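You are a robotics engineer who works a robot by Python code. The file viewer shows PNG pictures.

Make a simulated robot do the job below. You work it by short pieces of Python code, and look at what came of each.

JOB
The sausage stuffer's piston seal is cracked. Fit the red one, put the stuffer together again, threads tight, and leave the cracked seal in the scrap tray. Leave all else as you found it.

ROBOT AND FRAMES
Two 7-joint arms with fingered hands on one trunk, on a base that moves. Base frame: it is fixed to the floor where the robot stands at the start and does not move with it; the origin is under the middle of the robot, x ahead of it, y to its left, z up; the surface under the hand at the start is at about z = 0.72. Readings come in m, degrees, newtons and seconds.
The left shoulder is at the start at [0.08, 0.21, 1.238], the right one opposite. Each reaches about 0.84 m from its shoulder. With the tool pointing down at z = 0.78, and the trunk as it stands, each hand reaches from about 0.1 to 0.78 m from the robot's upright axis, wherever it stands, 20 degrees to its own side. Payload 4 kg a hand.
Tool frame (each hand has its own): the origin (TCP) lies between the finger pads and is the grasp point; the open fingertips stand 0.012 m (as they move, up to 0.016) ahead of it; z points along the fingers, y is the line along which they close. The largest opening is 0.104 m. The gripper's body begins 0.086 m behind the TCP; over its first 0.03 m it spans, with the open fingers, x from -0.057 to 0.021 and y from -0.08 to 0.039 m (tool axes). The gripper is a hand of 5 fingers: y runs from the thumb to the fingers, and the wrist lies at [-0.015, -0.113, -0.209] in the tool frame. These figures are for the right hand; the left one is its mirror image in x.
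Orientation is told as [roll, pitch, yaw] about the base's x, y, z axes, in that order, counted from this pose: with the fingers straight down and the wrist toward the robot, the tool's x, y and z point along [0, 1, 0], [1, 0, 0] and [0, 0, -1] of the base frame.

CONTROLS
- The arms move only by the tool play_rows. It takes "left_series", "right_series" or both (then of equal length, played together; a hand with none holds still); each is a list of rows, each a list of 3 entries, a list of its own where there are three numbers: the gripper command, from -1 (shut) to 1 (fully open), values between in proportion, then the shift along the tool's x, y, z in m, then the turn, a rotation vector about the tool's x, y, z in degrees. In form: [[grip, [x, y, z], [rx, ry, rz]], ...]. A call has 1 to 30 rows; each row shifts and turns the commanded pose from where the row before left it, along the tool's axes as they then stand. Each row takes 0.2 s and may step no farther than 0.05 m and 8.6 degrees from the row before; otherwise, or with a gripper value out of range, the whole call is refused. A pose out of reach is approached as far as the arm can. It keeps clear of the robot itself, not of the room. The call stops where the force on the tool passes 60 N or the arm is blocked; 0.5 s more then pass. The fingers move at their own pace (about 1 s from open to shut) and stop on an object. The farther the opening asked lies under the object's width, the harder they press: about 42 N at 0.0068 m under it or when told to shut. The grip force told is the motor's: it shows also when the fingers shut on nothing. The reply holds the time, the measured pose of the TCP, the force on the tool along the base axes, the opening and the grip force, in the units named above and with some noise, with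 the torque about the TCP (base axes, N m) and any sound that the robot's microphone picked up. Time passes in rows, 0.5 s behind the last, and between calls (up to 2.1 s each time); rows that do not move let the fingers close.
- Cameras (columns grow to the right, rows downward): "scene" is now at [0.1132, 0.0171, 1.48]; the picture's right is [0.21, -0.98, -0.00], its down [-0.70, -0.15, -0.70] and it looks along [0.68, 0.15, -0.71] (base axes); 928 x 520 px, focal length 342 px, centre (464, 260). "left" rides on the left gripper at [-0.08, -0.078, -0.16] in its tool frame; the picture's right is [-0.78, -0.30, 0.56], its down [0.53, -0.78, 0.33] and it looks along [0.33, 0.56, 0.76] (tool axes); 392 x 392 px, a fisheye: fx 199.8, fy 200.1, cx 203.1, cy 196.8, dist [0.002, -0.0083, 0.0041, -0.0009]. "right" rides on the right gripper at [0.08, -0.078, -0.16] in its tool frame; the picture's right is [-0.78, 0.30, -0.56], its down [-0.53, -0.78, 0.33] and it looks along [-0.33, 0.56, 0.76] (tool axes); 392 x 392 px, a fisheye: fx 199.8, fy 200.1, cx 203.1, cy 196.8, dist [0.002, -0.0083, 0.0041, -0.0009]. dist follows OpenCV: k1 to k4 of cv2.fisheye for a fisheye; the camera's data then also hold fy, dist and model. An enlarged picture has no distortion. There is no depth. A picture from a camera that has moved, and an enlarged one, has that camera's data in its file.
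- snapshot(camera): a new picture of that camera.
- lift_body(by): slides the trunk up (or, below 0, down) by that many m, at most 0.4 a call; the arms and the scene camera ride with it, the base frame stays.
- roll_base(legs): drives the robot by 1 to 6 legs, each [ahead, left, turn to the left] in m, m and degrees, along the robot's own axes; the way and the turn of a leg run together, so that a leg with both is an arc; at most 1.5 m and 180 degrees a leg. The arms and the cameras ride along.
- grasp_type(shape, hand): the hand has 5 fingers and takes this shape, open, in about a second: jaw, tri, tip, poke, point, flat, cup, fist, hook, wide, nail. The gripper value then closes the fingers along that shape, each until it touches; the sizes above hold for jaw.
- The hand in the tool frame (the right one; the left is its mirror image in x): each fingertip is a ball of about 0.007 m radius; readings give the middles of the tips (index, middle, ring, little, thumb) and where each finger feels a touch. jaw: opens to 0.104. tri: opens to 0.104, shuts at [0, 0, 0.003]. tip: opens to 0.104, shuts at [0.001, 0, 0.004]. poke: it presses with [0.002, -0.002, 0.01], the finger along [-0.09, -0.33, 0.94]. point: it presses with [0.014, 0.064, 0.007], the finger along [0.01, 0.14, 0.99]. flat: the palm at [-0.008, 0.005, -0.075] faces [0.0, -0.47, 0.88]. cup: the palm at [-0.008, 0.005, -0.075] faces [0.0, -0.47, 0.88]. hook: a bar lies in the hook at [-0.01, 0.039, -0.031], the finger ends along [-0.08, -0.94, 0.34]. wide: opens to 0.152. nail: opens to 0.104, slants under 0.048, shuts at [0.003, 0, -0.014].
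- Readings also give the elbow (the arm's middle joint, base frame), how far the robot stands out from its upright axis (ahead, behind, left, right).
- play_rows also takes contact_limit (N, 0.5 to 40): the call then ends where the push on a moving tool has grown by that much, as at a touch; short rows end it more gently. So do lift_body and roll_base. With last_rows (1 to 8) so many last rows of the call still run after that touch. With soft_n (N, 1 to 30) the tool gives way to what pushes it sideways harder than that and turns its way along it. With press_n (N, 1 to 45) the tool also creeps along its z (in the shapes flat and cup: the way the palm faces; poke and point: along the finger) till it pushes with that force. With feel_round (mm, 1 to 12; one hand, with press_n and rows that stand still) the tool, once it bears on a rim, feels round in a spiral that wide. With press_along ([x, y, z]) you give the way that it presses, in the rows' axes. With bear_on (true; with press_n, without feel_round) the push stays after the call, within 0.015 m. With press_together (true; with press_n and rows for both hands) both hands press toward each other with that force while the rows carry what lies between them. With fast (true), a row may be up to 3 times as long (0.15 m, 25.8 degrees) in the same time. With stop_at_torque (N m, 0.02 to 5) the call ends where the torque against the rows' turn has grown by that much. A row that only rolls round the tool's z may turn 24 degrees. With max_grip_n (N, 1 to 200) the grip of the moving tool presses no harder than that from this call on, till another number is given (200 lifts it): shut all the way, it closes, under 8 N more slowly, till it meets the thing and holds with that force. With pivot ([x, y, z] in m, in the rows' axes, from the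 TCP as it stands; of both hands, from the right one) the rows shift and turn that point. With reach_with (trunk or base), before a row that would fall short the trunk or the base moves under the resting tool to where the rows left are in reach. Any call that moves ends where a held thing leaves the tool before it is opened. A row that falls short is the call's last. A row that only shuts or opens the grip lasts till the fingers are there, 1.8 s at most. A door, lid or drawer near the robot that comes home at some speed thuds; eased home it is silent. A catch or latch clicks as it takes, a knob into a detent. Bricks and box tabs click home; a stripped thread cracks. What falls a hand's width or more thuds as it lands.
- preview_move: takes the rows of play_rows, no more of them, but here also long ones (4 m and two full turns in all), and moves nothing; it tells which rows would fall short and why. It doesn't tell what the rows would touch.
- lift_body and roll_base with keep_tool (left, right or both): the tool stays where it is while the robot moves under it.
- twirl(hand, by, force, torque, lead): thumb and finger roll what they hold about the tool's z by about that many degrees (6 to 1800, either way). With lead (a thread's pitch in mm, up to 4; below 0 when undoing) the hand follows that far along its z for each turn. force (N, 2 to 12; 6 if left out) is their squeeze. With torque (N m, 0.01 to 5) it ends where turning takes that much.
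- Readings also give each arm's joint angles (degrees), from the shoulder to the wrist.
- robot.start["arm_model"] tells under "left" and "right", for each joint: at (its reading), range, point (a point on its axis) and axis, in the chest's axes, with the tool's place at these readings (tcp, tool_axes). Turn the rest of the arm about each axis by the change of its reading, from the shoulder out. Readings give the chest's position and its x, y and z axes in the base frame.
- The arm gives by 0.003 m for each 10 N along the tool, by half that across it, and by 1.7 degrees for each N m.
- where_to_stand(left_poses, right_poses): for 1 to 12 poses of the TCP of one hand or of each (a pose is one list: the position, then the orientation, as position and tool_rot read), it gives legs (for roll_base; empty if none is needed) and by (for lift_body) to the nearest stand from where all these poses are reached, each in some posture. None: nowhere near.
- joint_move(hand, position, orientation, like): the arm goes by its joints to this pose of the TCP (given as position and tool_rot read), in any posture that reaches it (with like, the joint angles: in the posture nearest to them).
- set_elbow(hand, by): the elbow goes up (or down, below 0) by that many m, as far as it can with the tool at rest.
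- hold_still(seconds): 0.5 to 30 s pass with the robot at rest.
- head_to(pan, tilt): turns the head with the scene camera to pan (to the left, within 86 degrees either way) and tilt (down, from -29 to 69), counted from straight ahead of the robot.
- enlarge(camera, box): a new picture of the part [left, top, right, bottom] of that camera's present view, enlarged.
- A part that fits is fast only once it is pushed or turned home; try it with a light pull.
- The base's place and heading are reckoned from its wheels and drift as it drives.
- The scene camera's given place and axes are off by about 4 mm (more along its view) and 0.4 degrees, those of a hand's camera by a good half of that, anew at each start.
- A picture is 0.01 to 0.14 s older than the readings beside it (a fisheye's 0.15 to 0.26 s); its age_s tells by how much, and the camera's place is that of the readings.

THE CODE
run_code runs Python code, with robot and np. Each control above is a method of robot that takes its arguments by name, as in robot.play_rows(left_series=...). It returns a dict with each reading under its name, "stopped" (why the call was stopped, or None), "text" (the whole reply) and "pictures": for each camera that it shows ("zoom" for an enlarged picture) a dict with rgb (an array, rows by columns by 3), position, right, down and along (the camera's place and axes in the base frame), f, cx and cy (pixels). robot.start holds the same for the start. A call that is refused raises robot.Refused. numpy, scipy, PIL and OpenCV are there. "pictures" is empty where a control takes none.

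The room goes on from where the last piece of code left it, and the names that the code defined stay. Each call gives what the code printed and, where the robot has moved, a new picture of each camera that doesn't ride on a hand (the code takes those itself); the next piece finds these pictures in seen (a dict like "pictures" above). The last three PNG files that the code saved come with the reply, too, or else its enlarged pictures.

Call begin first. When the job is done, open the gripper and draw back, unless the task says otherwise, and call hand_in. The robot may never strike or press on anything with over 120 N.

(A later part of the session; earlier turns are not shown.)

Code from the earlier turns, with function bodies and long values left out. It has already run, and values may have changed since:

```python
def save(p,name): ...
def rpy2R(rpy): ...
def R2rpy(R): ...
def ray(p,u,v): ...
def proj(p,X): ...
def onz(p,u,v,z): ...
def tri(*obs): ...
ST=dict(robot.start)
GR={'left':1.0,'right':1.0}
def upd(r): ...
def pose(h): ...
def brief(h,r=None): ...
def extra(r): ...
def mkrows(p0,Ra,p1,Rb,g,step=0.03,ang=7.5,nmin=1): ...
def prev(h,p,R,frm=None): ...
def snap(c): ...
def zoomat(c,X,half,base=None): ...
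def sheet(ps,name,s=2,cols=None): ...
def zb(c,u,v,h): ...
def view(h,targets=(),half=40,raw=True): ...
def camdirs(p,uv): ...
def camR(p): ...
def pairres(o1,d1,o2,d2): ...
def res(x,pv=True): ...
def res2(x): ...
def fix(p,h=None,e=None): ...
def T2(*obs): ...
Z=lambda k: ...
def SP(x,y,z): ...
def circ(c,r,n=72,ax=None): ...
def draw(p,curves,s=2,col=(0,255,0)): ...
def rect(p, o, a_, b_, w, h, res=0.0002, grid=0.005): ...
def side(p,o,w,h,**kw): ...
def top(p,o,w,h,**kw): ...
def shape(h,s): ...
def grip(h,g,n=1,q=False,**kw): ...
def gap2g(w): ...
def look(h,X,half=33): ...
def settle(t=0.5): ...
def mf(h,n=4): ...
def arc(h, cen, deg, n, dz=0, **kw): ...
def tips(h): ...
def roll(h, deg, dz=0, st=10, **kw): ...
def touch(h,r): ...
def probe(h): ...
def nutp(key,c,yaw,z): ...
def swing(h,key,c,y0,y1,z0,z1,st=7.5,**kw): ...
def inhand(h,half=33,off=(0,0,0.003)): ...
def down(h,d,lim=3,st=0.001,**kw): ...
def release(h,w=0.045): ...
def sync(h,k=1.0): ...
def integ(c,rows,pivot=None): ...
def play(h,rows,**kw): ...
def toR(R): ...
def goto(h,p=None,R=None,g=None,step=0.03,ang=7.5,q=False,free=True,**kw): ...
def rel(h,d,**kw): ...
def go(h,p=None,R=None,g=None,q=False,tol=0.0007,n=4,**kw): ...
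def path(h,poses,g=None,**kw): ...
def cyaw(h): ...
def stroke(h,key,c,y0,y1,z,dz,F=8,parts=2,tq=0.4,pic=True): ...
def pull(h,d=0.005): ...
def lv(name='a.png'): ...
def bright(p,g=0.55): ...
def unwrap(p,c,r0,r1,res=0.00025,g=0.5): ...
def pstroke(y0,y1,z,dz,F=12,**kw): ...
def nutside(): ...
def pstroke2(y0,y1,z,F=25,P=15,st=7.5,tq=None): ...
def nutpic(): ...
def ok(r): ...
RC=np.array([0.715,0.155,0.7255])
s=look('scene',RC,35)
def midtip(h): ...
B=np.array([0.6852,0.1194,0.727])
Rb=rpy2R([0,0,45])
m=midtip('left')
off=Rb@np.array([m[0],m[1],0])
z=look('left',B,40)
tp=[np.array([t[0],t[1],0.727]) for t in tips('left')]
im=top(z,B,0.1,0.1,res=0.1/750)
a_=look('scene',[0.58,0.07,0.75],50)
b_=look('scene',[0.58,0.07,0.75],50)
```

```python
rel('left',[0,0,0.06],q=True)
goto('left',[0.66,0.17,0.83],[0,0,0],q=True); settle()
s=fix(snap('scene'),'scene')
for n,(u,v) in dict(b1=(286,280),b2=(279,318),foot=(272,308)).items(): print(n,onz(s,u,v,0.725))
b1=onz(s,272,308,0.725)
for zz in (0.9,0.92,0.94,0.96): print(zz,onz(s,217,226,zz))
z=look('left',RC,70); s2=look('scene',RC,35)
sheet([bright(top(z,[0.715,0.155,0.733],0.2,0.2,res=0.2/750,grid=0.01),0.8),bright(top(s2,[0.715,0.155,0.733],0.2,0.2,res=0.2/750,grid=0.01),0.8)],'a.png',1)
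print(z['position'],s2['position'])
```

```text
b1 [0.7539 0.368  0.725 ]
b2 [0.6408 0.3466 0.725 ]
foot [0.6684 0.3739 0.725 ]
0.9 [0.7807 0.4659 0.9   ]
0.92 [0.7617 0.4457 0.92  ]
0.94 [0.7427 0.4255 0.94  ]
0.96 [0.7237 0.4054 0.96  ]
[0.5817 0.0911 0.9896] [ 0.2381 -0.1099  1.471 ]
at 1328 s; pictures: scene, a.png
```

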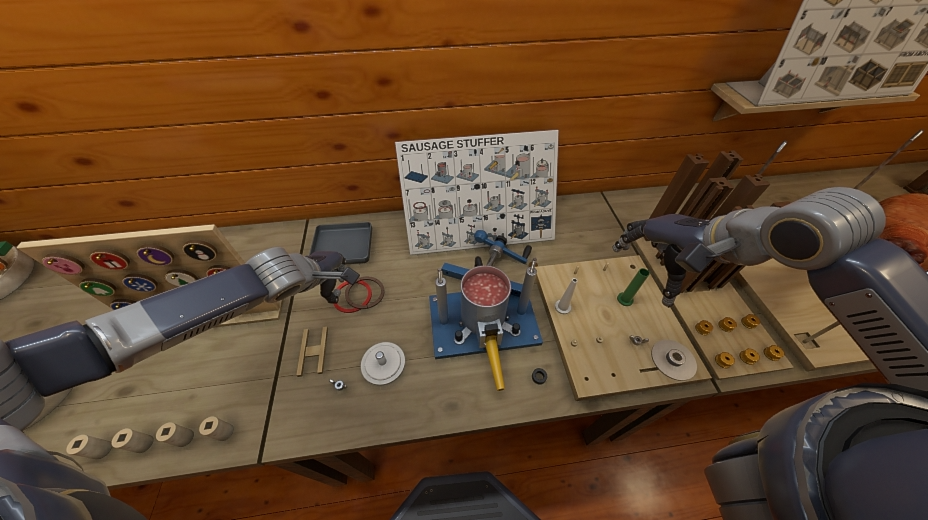

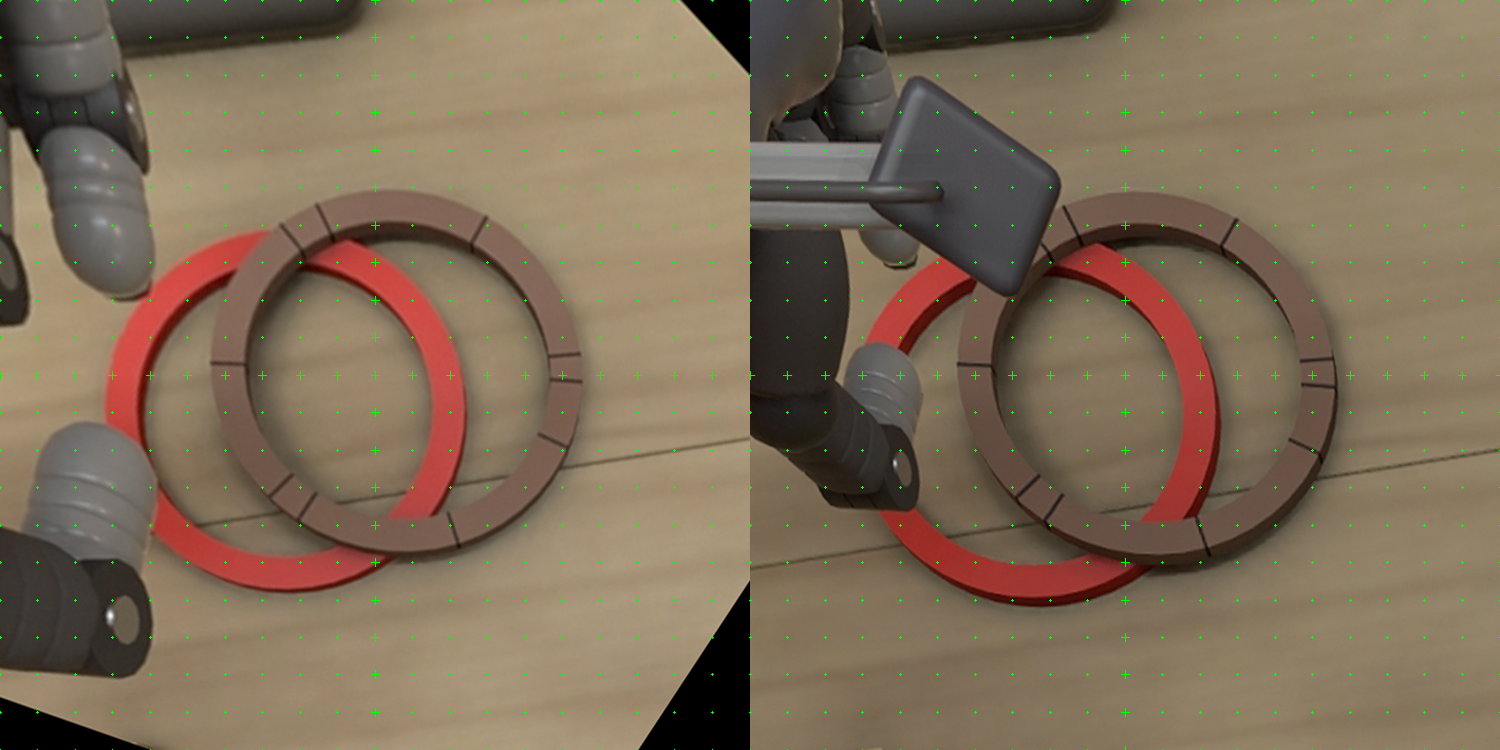

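```python
shape('left','tri'); grip('left',gap2g(0.022),n=3,q=True); print(ST['left_fingertips'],ST['left_finger_gap'])
B=np.array([0.6937,0.188,0.733])
ok(goto('left',[B[0],B[1],0.80],[0,0,-60],q=True))
go('left',[B[0],B[1],0.752],[0,0,-60],n=2,step=0.015); print(ST['left_joint angles'],ST['left_elbow'])
z=look('left',B,40)
tp=[np.array([t[0],t[1],0.733]) for t in tips('left')]
sheet([bright(draw(z,[circ(tp[0],0.007),circ(tp[1],0.007),circ(tp[4],0.007),B],750/392),0.7),bright(top(z,B,0.1,0.1,res=0.1/750),0.7)],'a.png',1)
```

```text
[[-0.0088, 0.0169, 0.0032], [0.0089, 0.0189, 0.0035], [0.0242, -0.0074, -0.0547], [0.0359, -0.0082, -0.062], [-0.0003, -0.019, 0.003]] 0.0219
left t 1341.9 p [0.6942, 0.1868, 0.7523] rot [0.1, -0.3, -60.0] F [0.5, 1.2, -0.2] M [0.0, -0.01, -0.01] gap 0.0219 gf 0.1 stop: None
   err mm [ 0.5 -1.2  0.3] iters 2
[34.5, 60.2, -91.7, 31.4, 117.1, -54.5, -87.6] [0.3751, 0.2861, 1.0892]
at 1343 s; pictures: scene, a.png
```

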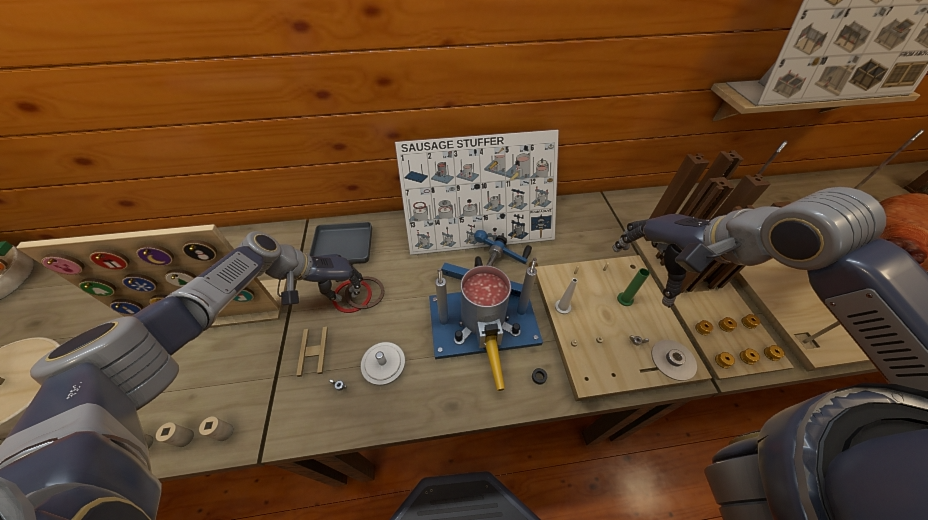

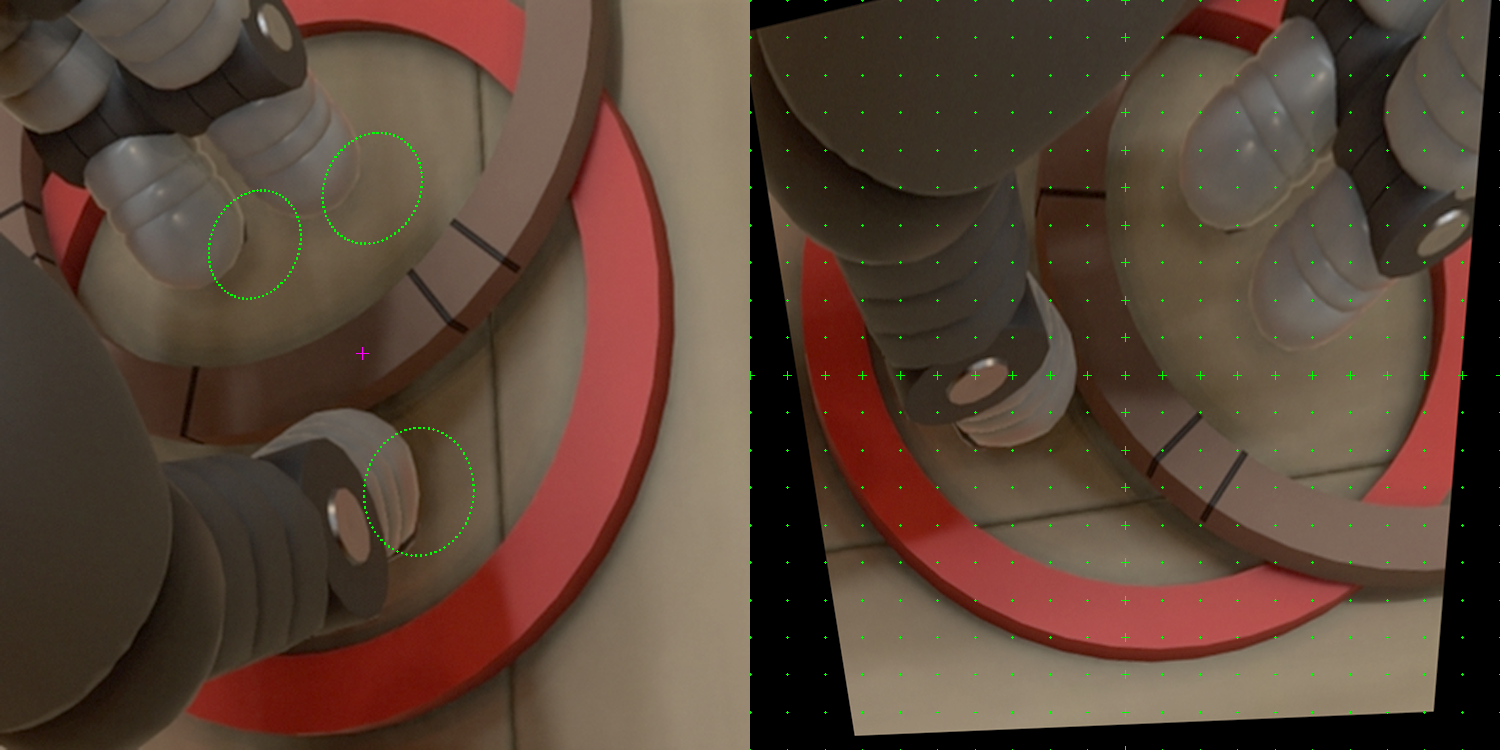

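```python
go('left',[B[0],B[1],0.7325],[0,0,-60],n=2,step=0.005,contact_limit=3)
grip('left',-1,n=1,max_grip_n=7,q=True); r=grip('left',-1,n=3,max_grip_n=10); print(r['left_fingertips'])
ims=[inhand('left',70)]
r=rel('left',[0,0,0.02],step=0.004,q=True,free=False); print(mf('left'),ST['left_finger_gap'],ST.get('left_touch'),r['stopped'])
ims.append(inhand('left',70)); settle(2.0); ims.append(inhand('left',70)); print(ST['left_finger_gap'],ST.get('left_touch'))
sheet(ims,'a.png',1.35); save(look('scene',RC,35),'b.png')
```

```text
left t 1350.4 p [0.6932, 0.1883, 0.7307] rot [-0.1, 0.5, -59.9] F [0.1, 0.4, 0.6] M [0.03, 0.02, -0.02] gap 0.0212 gf 0.1 stop: None
   err mm [-0.5  0.3 -1.8] iters 2
left t 1353.3 p [0.6933, 0.1882, 0.7308] rot [-0.1, 0.5, -59.9] F [-0.6, -0.9, -0.7] M [0.02, -0.01, 0.03] gap 0.0048 gf 7.0 stop: None
   > left_mean force: [0.1, -0.03, 0.05]
   > left_touch: [[-0.0102, 0.0049, 0.0043], [0.0091, 0.0034, 0.0032], -, -, [0.0, -0.0043, 0.003]]
   > right_mean force: [0.11, -0.13, 0.22]
   > left joints allow a turn about the tool's z of: [10.0, -30.0]
[[-0.0081, 0.0096, 0.0041], [0.0093, 0.0086, 0.0042], [0.0243, -0.0047, -0.0647], [0.0366, -0.0057, -0.0703], [0.0001, -0.0109, 0.0032]]
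[ 0.26  0.   -0.28] 0.0048 [[-0.01, 0.0055, 0.0039], [0.009, 0.0035, 0.0046], None, None, [-0.0008, -0.0047, 0.0029]] None
0.0038 [[-0.0096, 0.0049, 0.0044], [0.0099, 0.0033, 0.0036], None, None, [-0.0008, -0.0055, 0.0042]]
at 1364 s; pictures: scene, a.png, b.png
```

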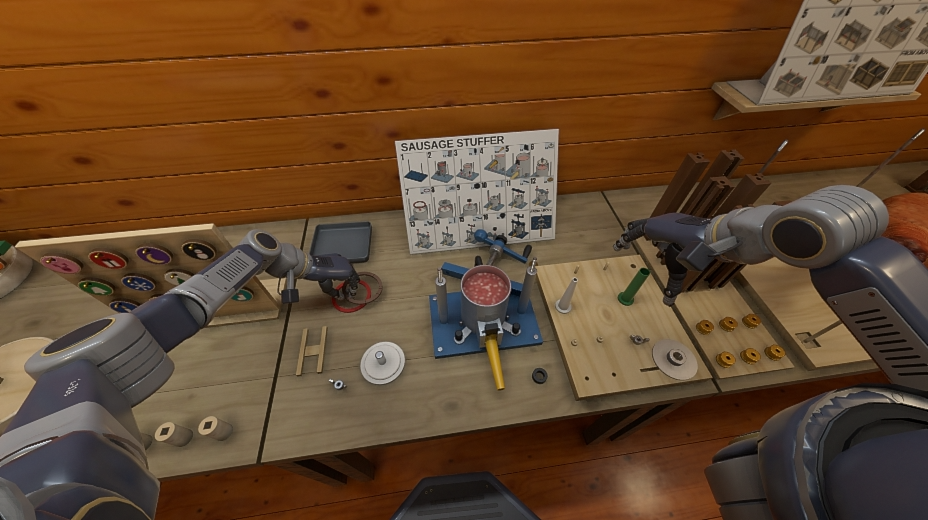

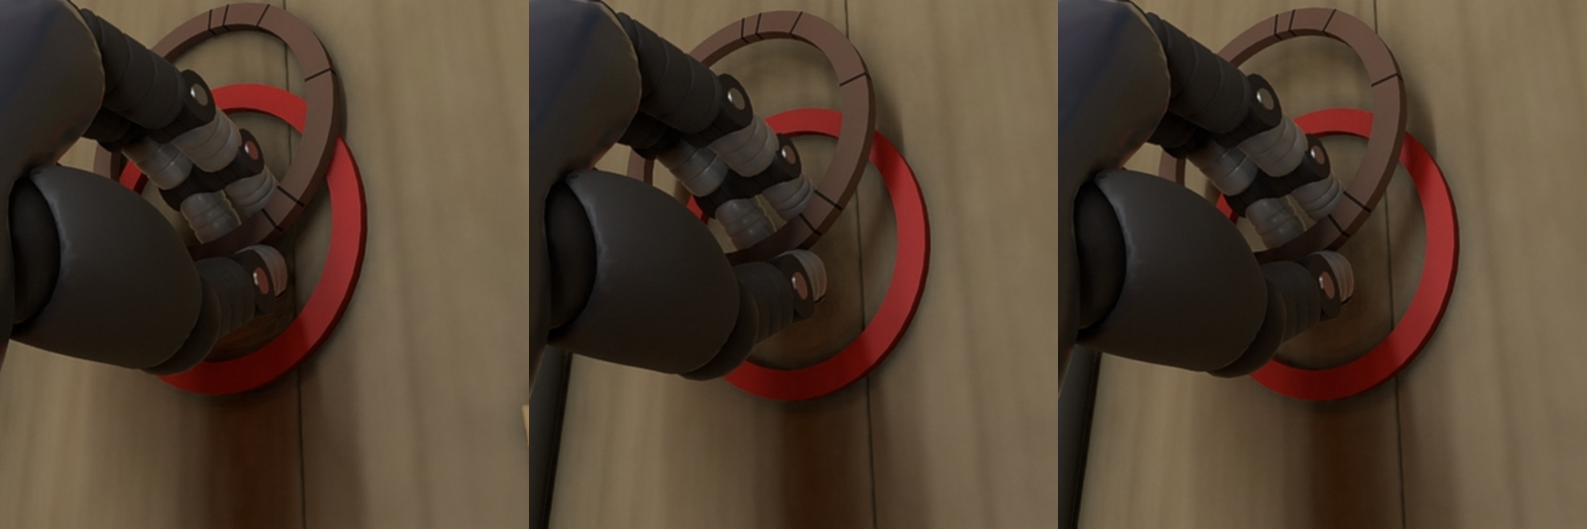

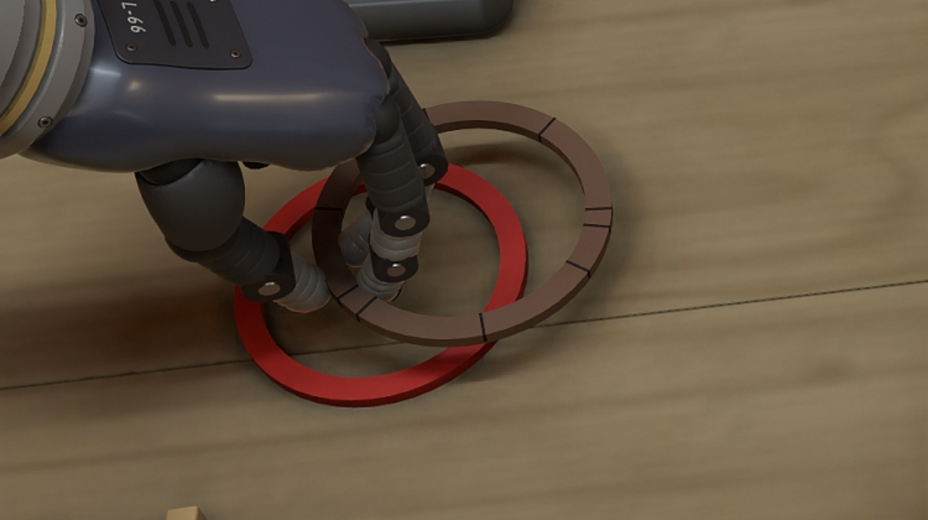

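```python
ok(rel('left',[0,0,0.035],step=0.008,q=True))
ok(goto('left',[0.73,0.21,0.787],[0,0,10],step=0.015,ang=6)); print(ST['left_touch'])
r=upd(robot.lift_body(by=-0.13,keep_tool='both')); sync('left'); sync('right'); brief('left'); extra(r); print(ST['left_elbow'])
TT=np.array([0.876-0.0445*np.cos(np.radians(10)),0.246-0.0445*np.sin(np.radians(10))])
print(prev('left',[*TT,0.735],[0,-5,10])['text'])
ok(goto('left',[*TT,0.785],[0,-5,10],step=0.012)); settle()
z=look('left',[0.876,0.246,0.75],75); s=look('scene',[0.87,0.24,0.75],40)
sheet([z],'a.png',1.5); save(s,'b.png')
```

```text
left t 1370.2 p [0.7292, 0.2094, 0.7876] rot [-0.1, 0.2, 9.9] F [-0.6, -0.1, 0.2] M [0.0, 0.02, -0.01] gap 0.0046 gf 6.9 stop: None
[[-0.0102, 0.0051, 0.0034], [0.01, 0.0032, 0.0042], None, None, [-0.0019, -0.0059, 0.0034]]
left t 1373.0 p [0.7288, 0.2089, 0.7877] rot [0.0, 0.2, 9.8] F [-0.2, -0.8, 0.1] M [0.01, 0.02, -0.01] gap 0.0046 gf 7.3 stop: None
   > left_touch: [[-0.0098, 0.0056, 0.0043], [0.01, 0.0033, 0.0048], -, -, [-0.0008, -0.006, 0.0029]]
[0.3721, 0.3424, 1.1145]
every row is in reach
left fingertips at the last pose, as now bent (base frame): [[0.844, 0.233, 0.731], [0.839, 0.249, 0.731], [0.818, 0.262, 0.798], [0.815, 0.273, 0.804], [0.822, 0.237, 0.73]]
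left t 1376.0 p [0.8333, 0.2382, 0.7836] rot [-0.2, -5.2, 10.1] F [0.5, 0.3, 0.5] M [-0.04, -0.02, -0.05] gap 0.0045 gf 7.2 stop: None
at 1379 s; pictures: scene, a.png, b.png
```

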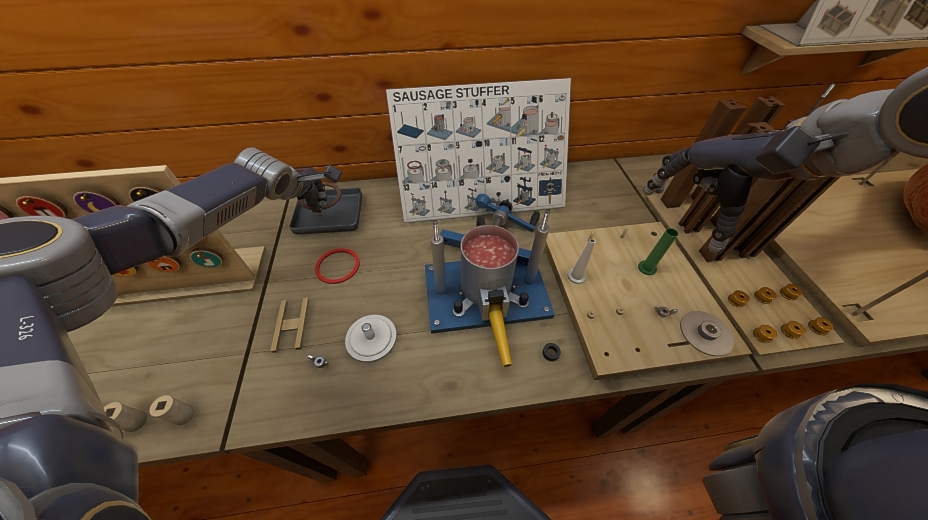

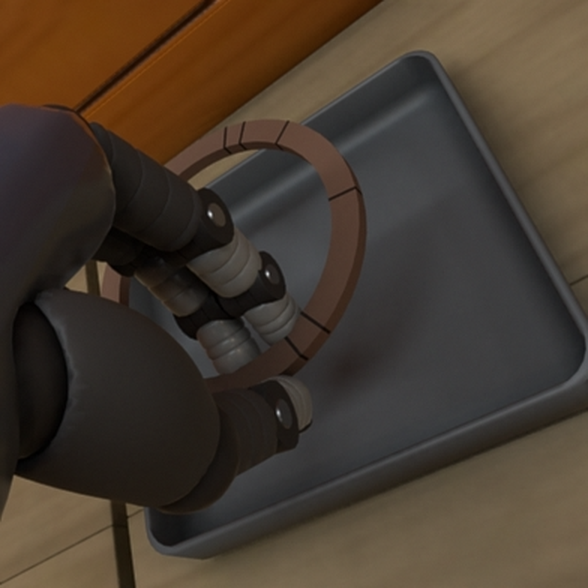

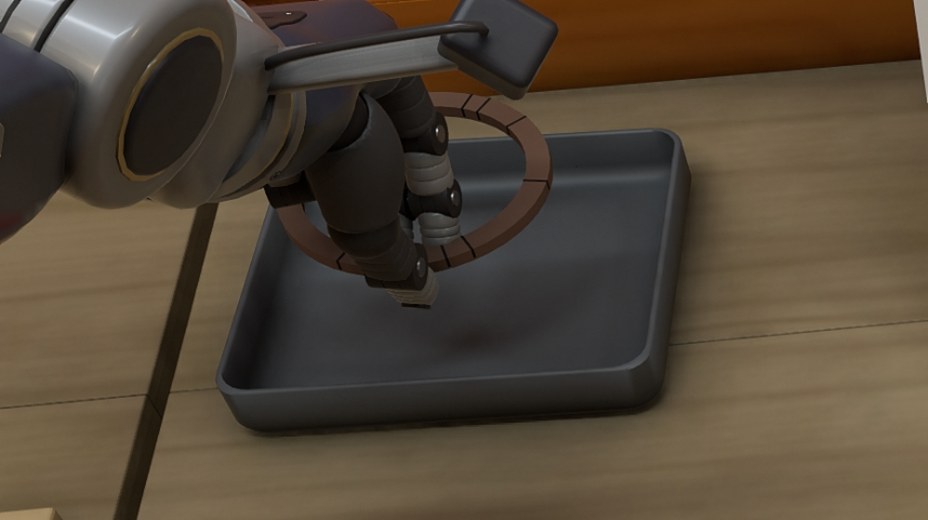

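```python
go('left',[0.8415,0.2395,0.765],[0,-1,10],step=0.008,n=1,contact_limit=3)
r=down('left',0.036,2.5,st=0.0015); print(mf('left'),ST['left_touch'])
ims=[look('left',[0.876,0.246,0.73],75)]
grip('left',-1,n=2,max_grip_n=2,q=True); play('left',[[gap2g(x),[0,0,0],[0,0,0]] for x in (0.011,0.013,0.015,0.017,0.017)]); print(mf('left'))
rel('left',[0,0,0.05],step=0.006,q=True); settle()
ims.append(look('left',[0.876,0.246,0.73],75)); sheet(ims,'a.png',1.5)
goto('left',[0.72,0.19,0.83],[0,0,0],q=True)
save(look('scene',[0.87,0.24,0.75],40),'b.png')
```

```text
left t 1385.4 p [0.8417, 0.2408, 0.765] rot [0.2, -0.7, 10.1] F [-0.1, 0.8, 0.0] M [0.0, -0.02, 0.0] gap 0.0034 gf 7.3 stop: None
   err mm [0.2 1.3 0. ] iters 1
left t 1390.5 p [0.8415, 0.2409, 0.7367] rot [0.2, -0.7, 10.1] F [0.4, -0.6, 0.4] M [0.01, 0.01, -0.01] gap 0.0051 gf 7.8 stop: stopped in row 21 (left hand): the force on the tool changed by as much as was asked; the commanded pose now lies on the row's line, as far along as the tool got
[-0.18 -0.03  0.31] [[-0.0102, 0.005, 0.0048], [0.009, 0.0046, 0.0038], None, None, [-0.0011, -0.0045, 0.0047]]
[-0.42 -0.12  0.34]
at 1405 s; pictures: scene, a.png, b.png
```

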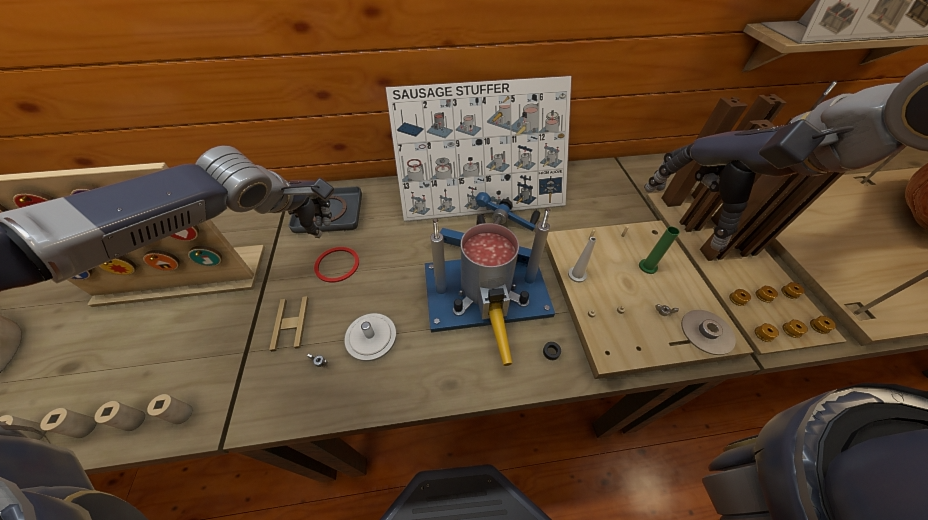

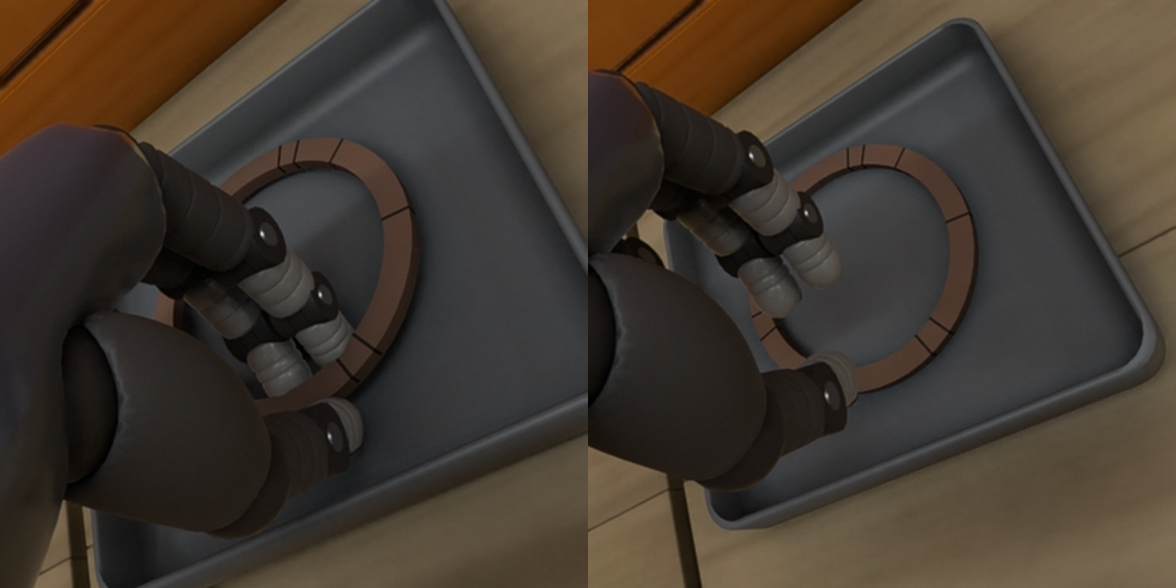

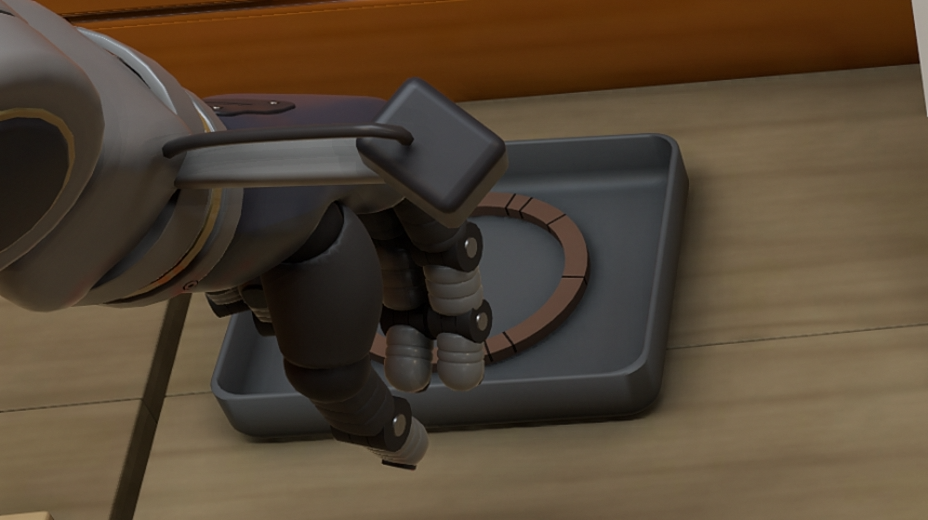

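```python
goto('left',[0.64,0.18,0.83],[0,0,0],q=True)
r=upd(robot.lift_body(by=0.11,keep_tool='both')); sync('left'); sync('right'); print(ST['chest position'],ST['left_elbow'])
shape('left','nail'); grip('left',gap2g(0.021),n=2,q=True,max_grip_n=20); m=midtip('left'); print(m,ST['left_finger_gap'])
B=np.array([0.6645,0.182,0.7245])
go('left',[B[0],B[1]-m[0],0.74],[0,0,0],n=2,step=0.015,contact_limit=4)
z=look('left',[0.70,0.18,0.7245],65)
tp=[np.array([t[0],t[1],0.7245]) for t in tips('left')]
sheet([bright(draw(z,[circ(tp[0],0.007),circ(tp[4],0.007),B],750/392),0.7),bright(top(z,[0.70,0.18,0.7245],0.15,0.15,res=0.0002),0.7)],'a.png',1)
```

```text
[0.1334, -0.1133, 1.2136] [0.3175, 0.3732, 1.163]
[-0.002   0.0003 -0.014 ] 0.0207
left t 1423.8 p [0.6652, 0.1851, 0.7394] rot [0.0, -0.3, 0.2] F [0.5, -0.2, 0.3] M [-0.01, 0.0, 0.02] gap 0.0205 gf 0.1 stop: None
   err mm [ 0.7  1.1 -0.6] iters 2
at 1425 s; pictures: scene, a.png
```

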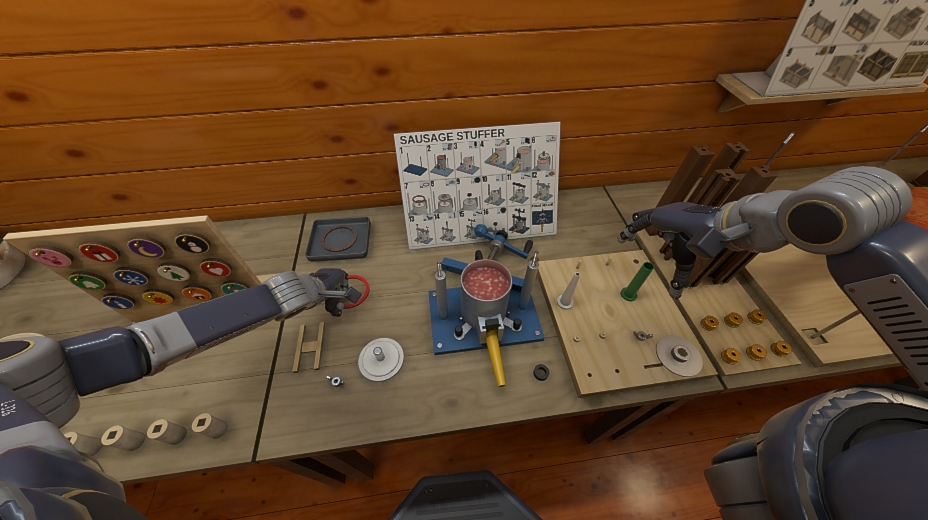

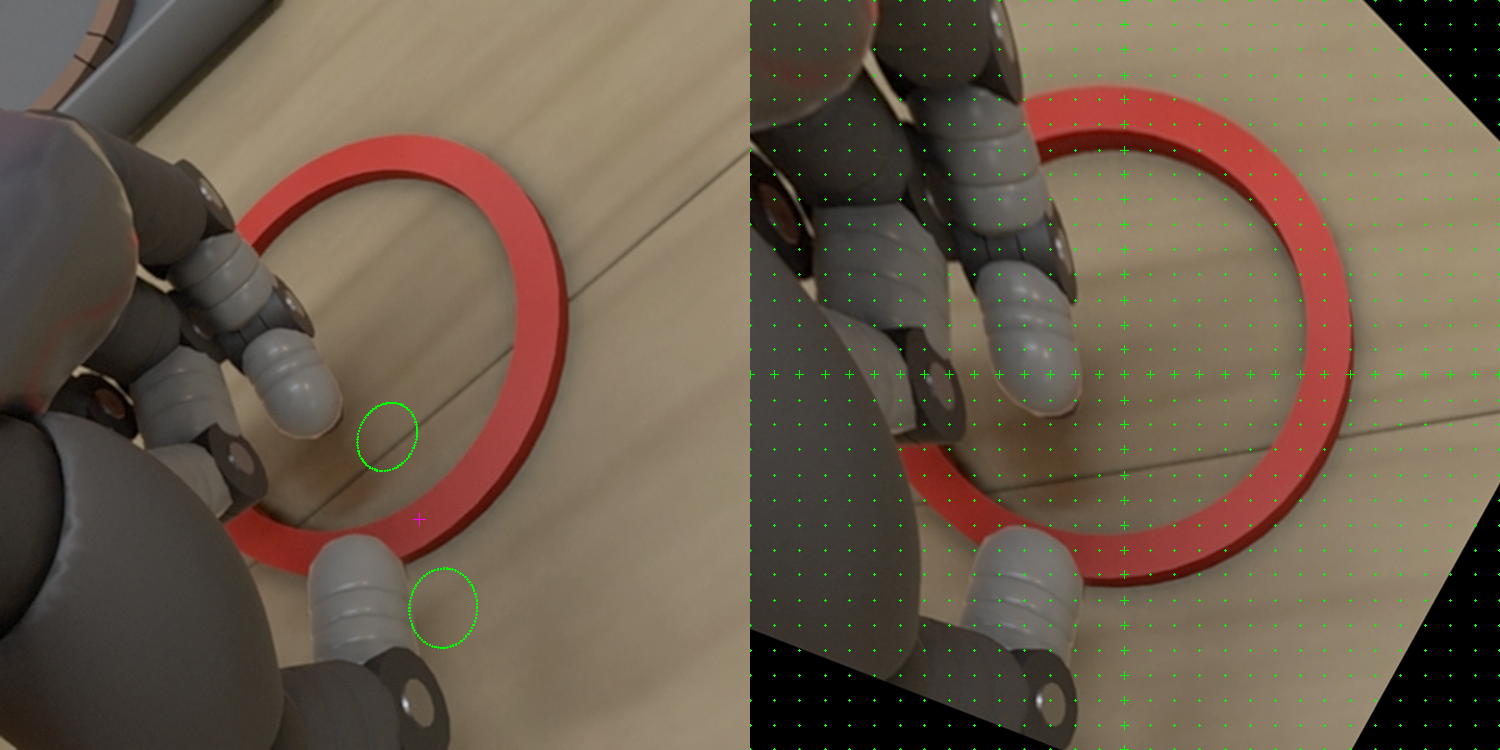

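```python
def nailpick(h,F=5):
    r=play(h,[[GR[h],[0,0,0],[0,0,0]]]*6,press_n=3); brief(h,r); print('  touch',r.get(h+'_touch'))
    r=play(h,[[-1,[0,0,0],[0,0,0]]]*6,press_n=3,max_grip_n=F); brief(h,r); print('  touch',r.get(h+'_touch'),r[h+'_fingertips'][0],r[h+'_fingertips'][4])
go('left',[0.664,0.186,0.716],[0,0,0],n=2,step=0.005,contact_limit=3)
nailpick('left')
ims=[inhand('left',60,(0,0.01,-0.012))]
r=play('left',[[-1,[0,0,-0.008],[0,0,0]]]*3); brief('left',r); print(r.get('left_touch'))
ims.append(inhand('left',60,(0,0.01,-0.012)))
sheet(ims,'a.png',1.9); save(look('scene',[0.69,0.18,0.74],35),'b.png')
```

```text
left t 1431.1 p [0.6636, 0.186, 0.716] rot [0.0, -0.3, 0.2] F [0.6, -0.2, -0.4] M [0.0, -0.02, 0.02] gap 0.0205 gf 0.0 stop: None
   err mm [-0.4  0.   0. ] iters 1
left t 1433.1 p [0.6652, 0.186, 0.7135] rot [-0.1, 0.0, 0.2] F [0.3, -0.4, 4.2] M [-0.01, -0.01, 0.0] gap 0.0211 gf 0.0 stop: None
  touch [[-0.0058, 0.0144, -0.0063], None, None, None, [-0.003, -0.0178, -0.0075]]
left t 1435.2 p [0.6652, 0.1857, 0.7138] rot [0.0, 0.1, 0.3] F [0.8, 0.4, 2.8] M [-0.02, 0.0, 0.05] gap 0.0046 gf 5.0 stop: None
  touch [[-0.0024, 0.0056, -0.0088], None, None, None, [-0.0012, -0.0057, -0.0106]] [-0.0044, 0.0069, -0.0136] [-0.0032, -0.0125, -0.0148]
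left t 1437.5 p [0.6646, 0.1887, 0.7352] rot [0.0, 0.1, 0.2] F [0.8, -0.7, -0.4] M [-0.02, -0.02, -0.01] gap 0.0043 gf 5.0 stop: None
[[0.0007, 0.0019, -0.0087], None, None, None, [0.0013, -0.0052, -0.0091]]
at 1441 s; pictures: scene, a.png, b.png
```

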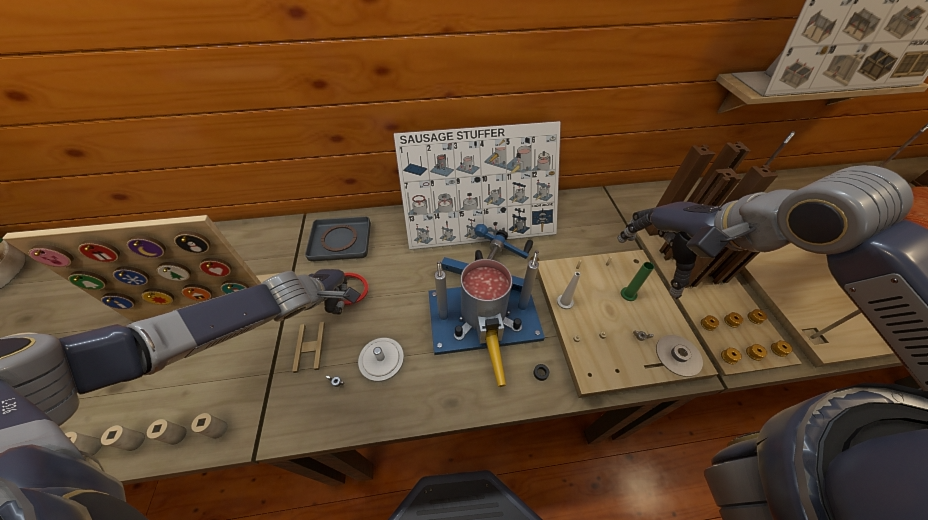

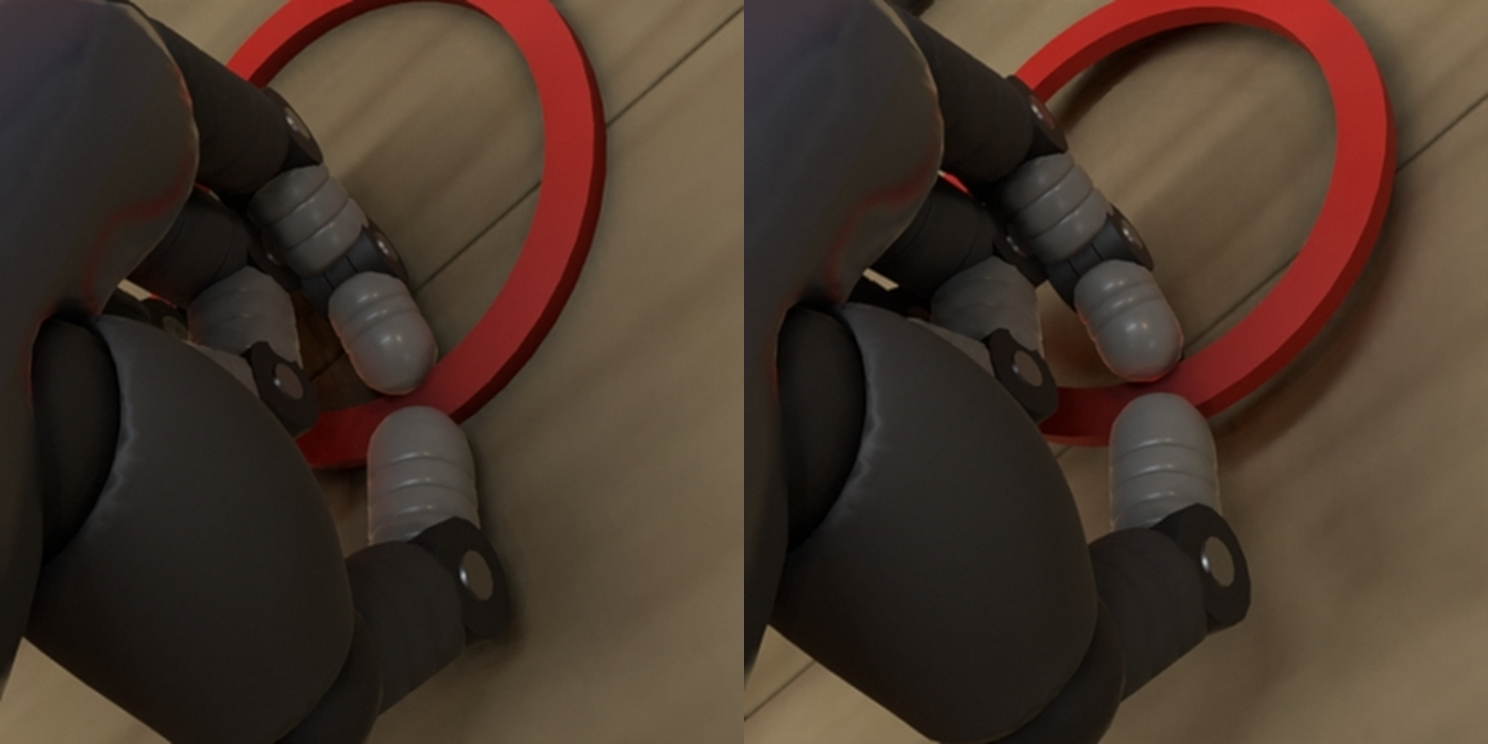

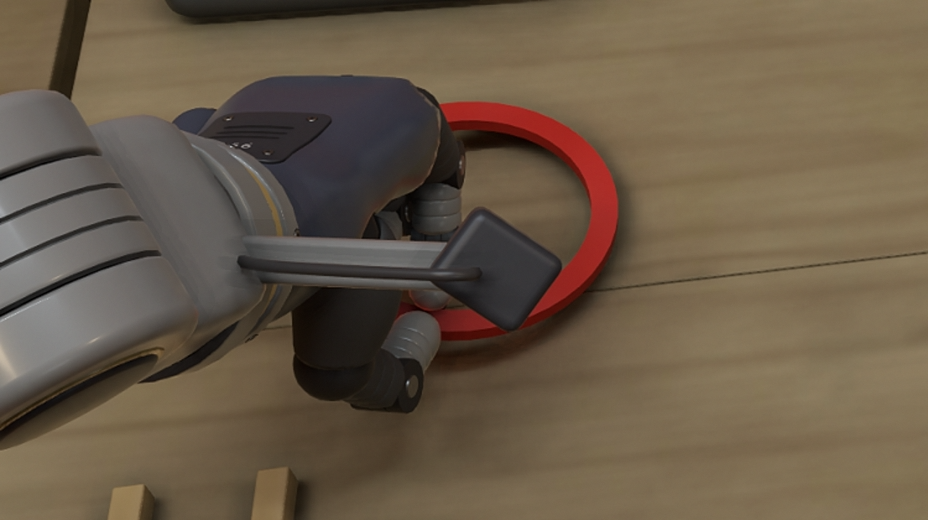

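```python
ok(rel('left',[0,0,0.052],step=0.008,q=True))
ok(goto('left',[0.492,0.099,0.787],[0,0,0],step=0.015)); print(ST['left_touch'])
z=look('left',[0.535,0.085,0.76],65)
zr=pose('left')[0][2]+0.0115
sheet([top(z,[0.535,0.075,0.734],0.15,0.15,res=0.0002),top(z,[0.535,0.075,zr],0.15,0.15,res=0.0002)],'a.png',1)
```

```text
left t 1447.9 p [0.4903, 0.0998, 0.7849] rot [-0.1, 0.0, -0.2] F [-0.1, -0.3, -0.5] M [0.0, 0.01, 0.0] gap 0.0022 gf 5.2 stop: None
[[-0.0005, 0.0024, -0.0081], None, None, None, [0.0, -0.0057, -0.0077]]
at 1449 s; pictures: scene, a.png
```

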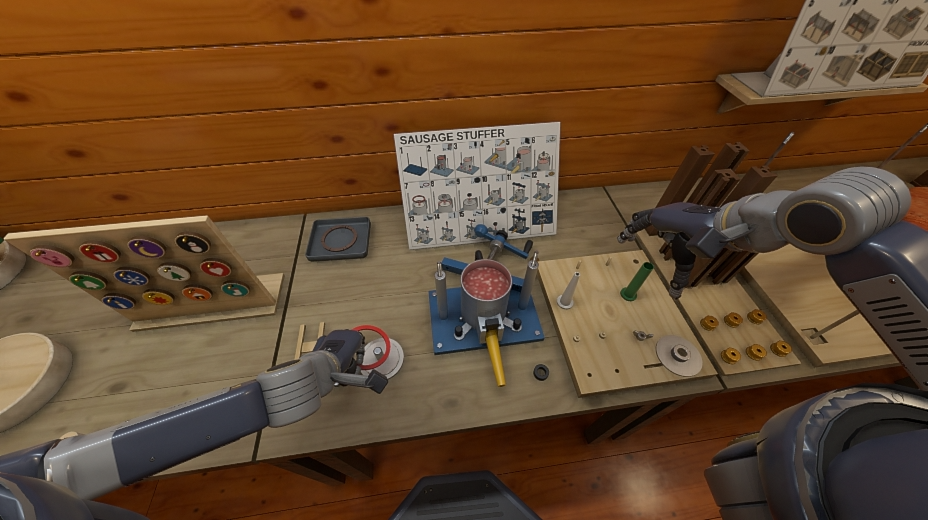

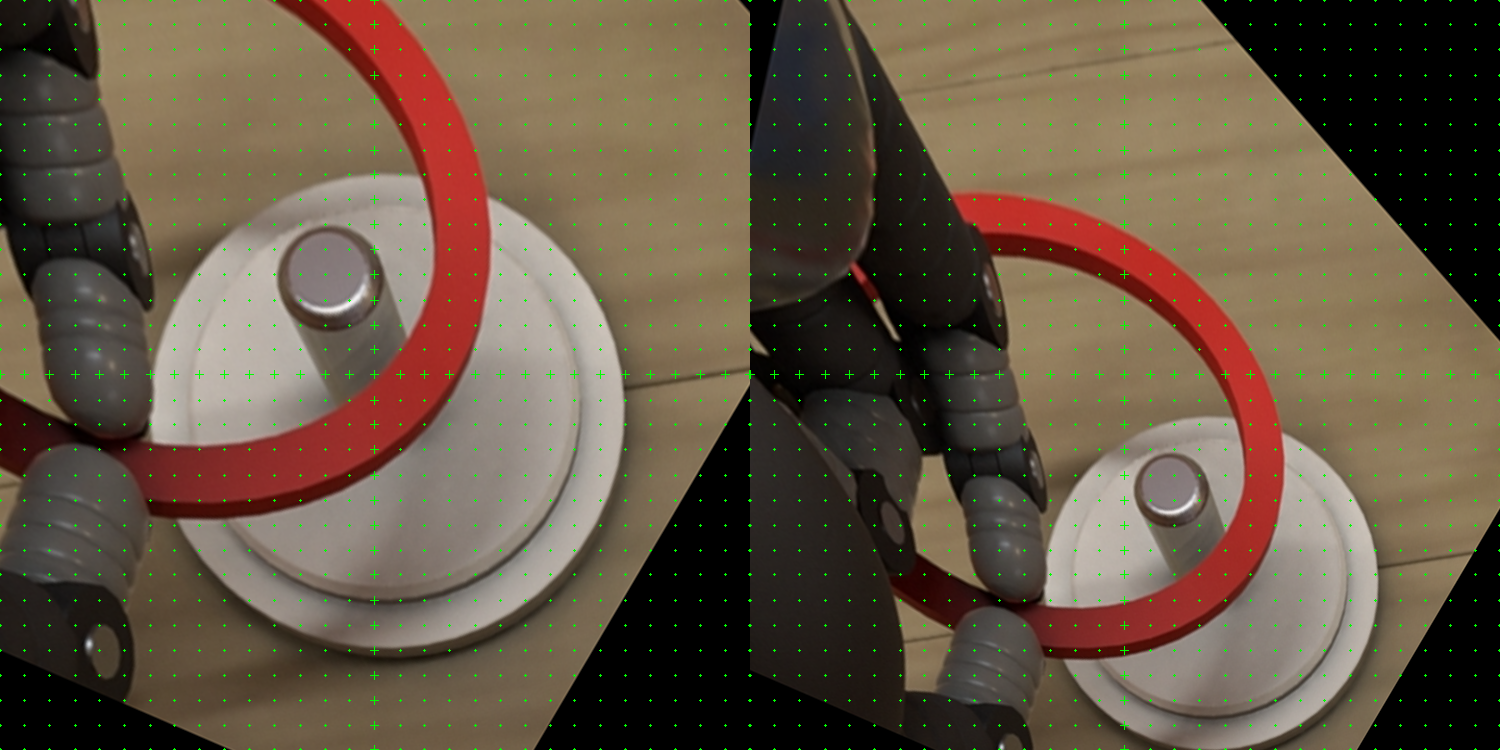

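```python
ok(goto('left',[0.488,0.0955,0.745],[0,-3,0],step=0.006,contact_limit=3))
r=down('left',0.022,2.5,st=0.0015); print(mf('left'),ST['left_touch'])
z=look('left',[0.535,0.085,0.74],70); ims=[top(z,[0.53,0.08,0.74],0.15,0.15,res=0.0002)]
grip('left',-1,n=2,max_grip_n=2,q=True); play('left',[[gap2g(x),[0,0,0],[0,0,0]] for x in (0.011,0.014,0.017,0.02,0.02)]); print(mf('left'))
rel('left',[0,0,0.05],step=0.005,q=True,contact_limit=4); settle()
z=look('left',[0.535,0.085,0.74],65); ims+=[top(z,[0.53,0.08,0.74],0.15,0.15,res=0.0002)]
sheet(ims,'a.png',1)
```

```text
left t 1453.2 p [0.488, 0.0961, 0.7438] rot [-0.2, -3.1, -0.2] F [-0.2, -0.4, 0.9] M [0.02, 0.0, 0.01] gap 0.0023 gf 5.4 stop: None
left t 1457.1 p [0.4866, 0.0964, 0.7251] rot [-0.3, -3.1, -0.2] F [0.3, -0.1, 0.6] M [-0.04, 0.03, 0.0] gap 0.0031 gf 4.1 stop: stopped in row 15 (left hand): the force on the tool changed by as much as was asked; the commanded pose now lies on the row's line, as far along as the tool got
[-0.47  0.02  0.51] [[-0.0027, 0.0031, -0.0079], None, None, None, [-0.0002, -0.0054, -0.0083]]
[-0.05  0.09  0.06]
at 1469 s; pictures: scene, a.png
```

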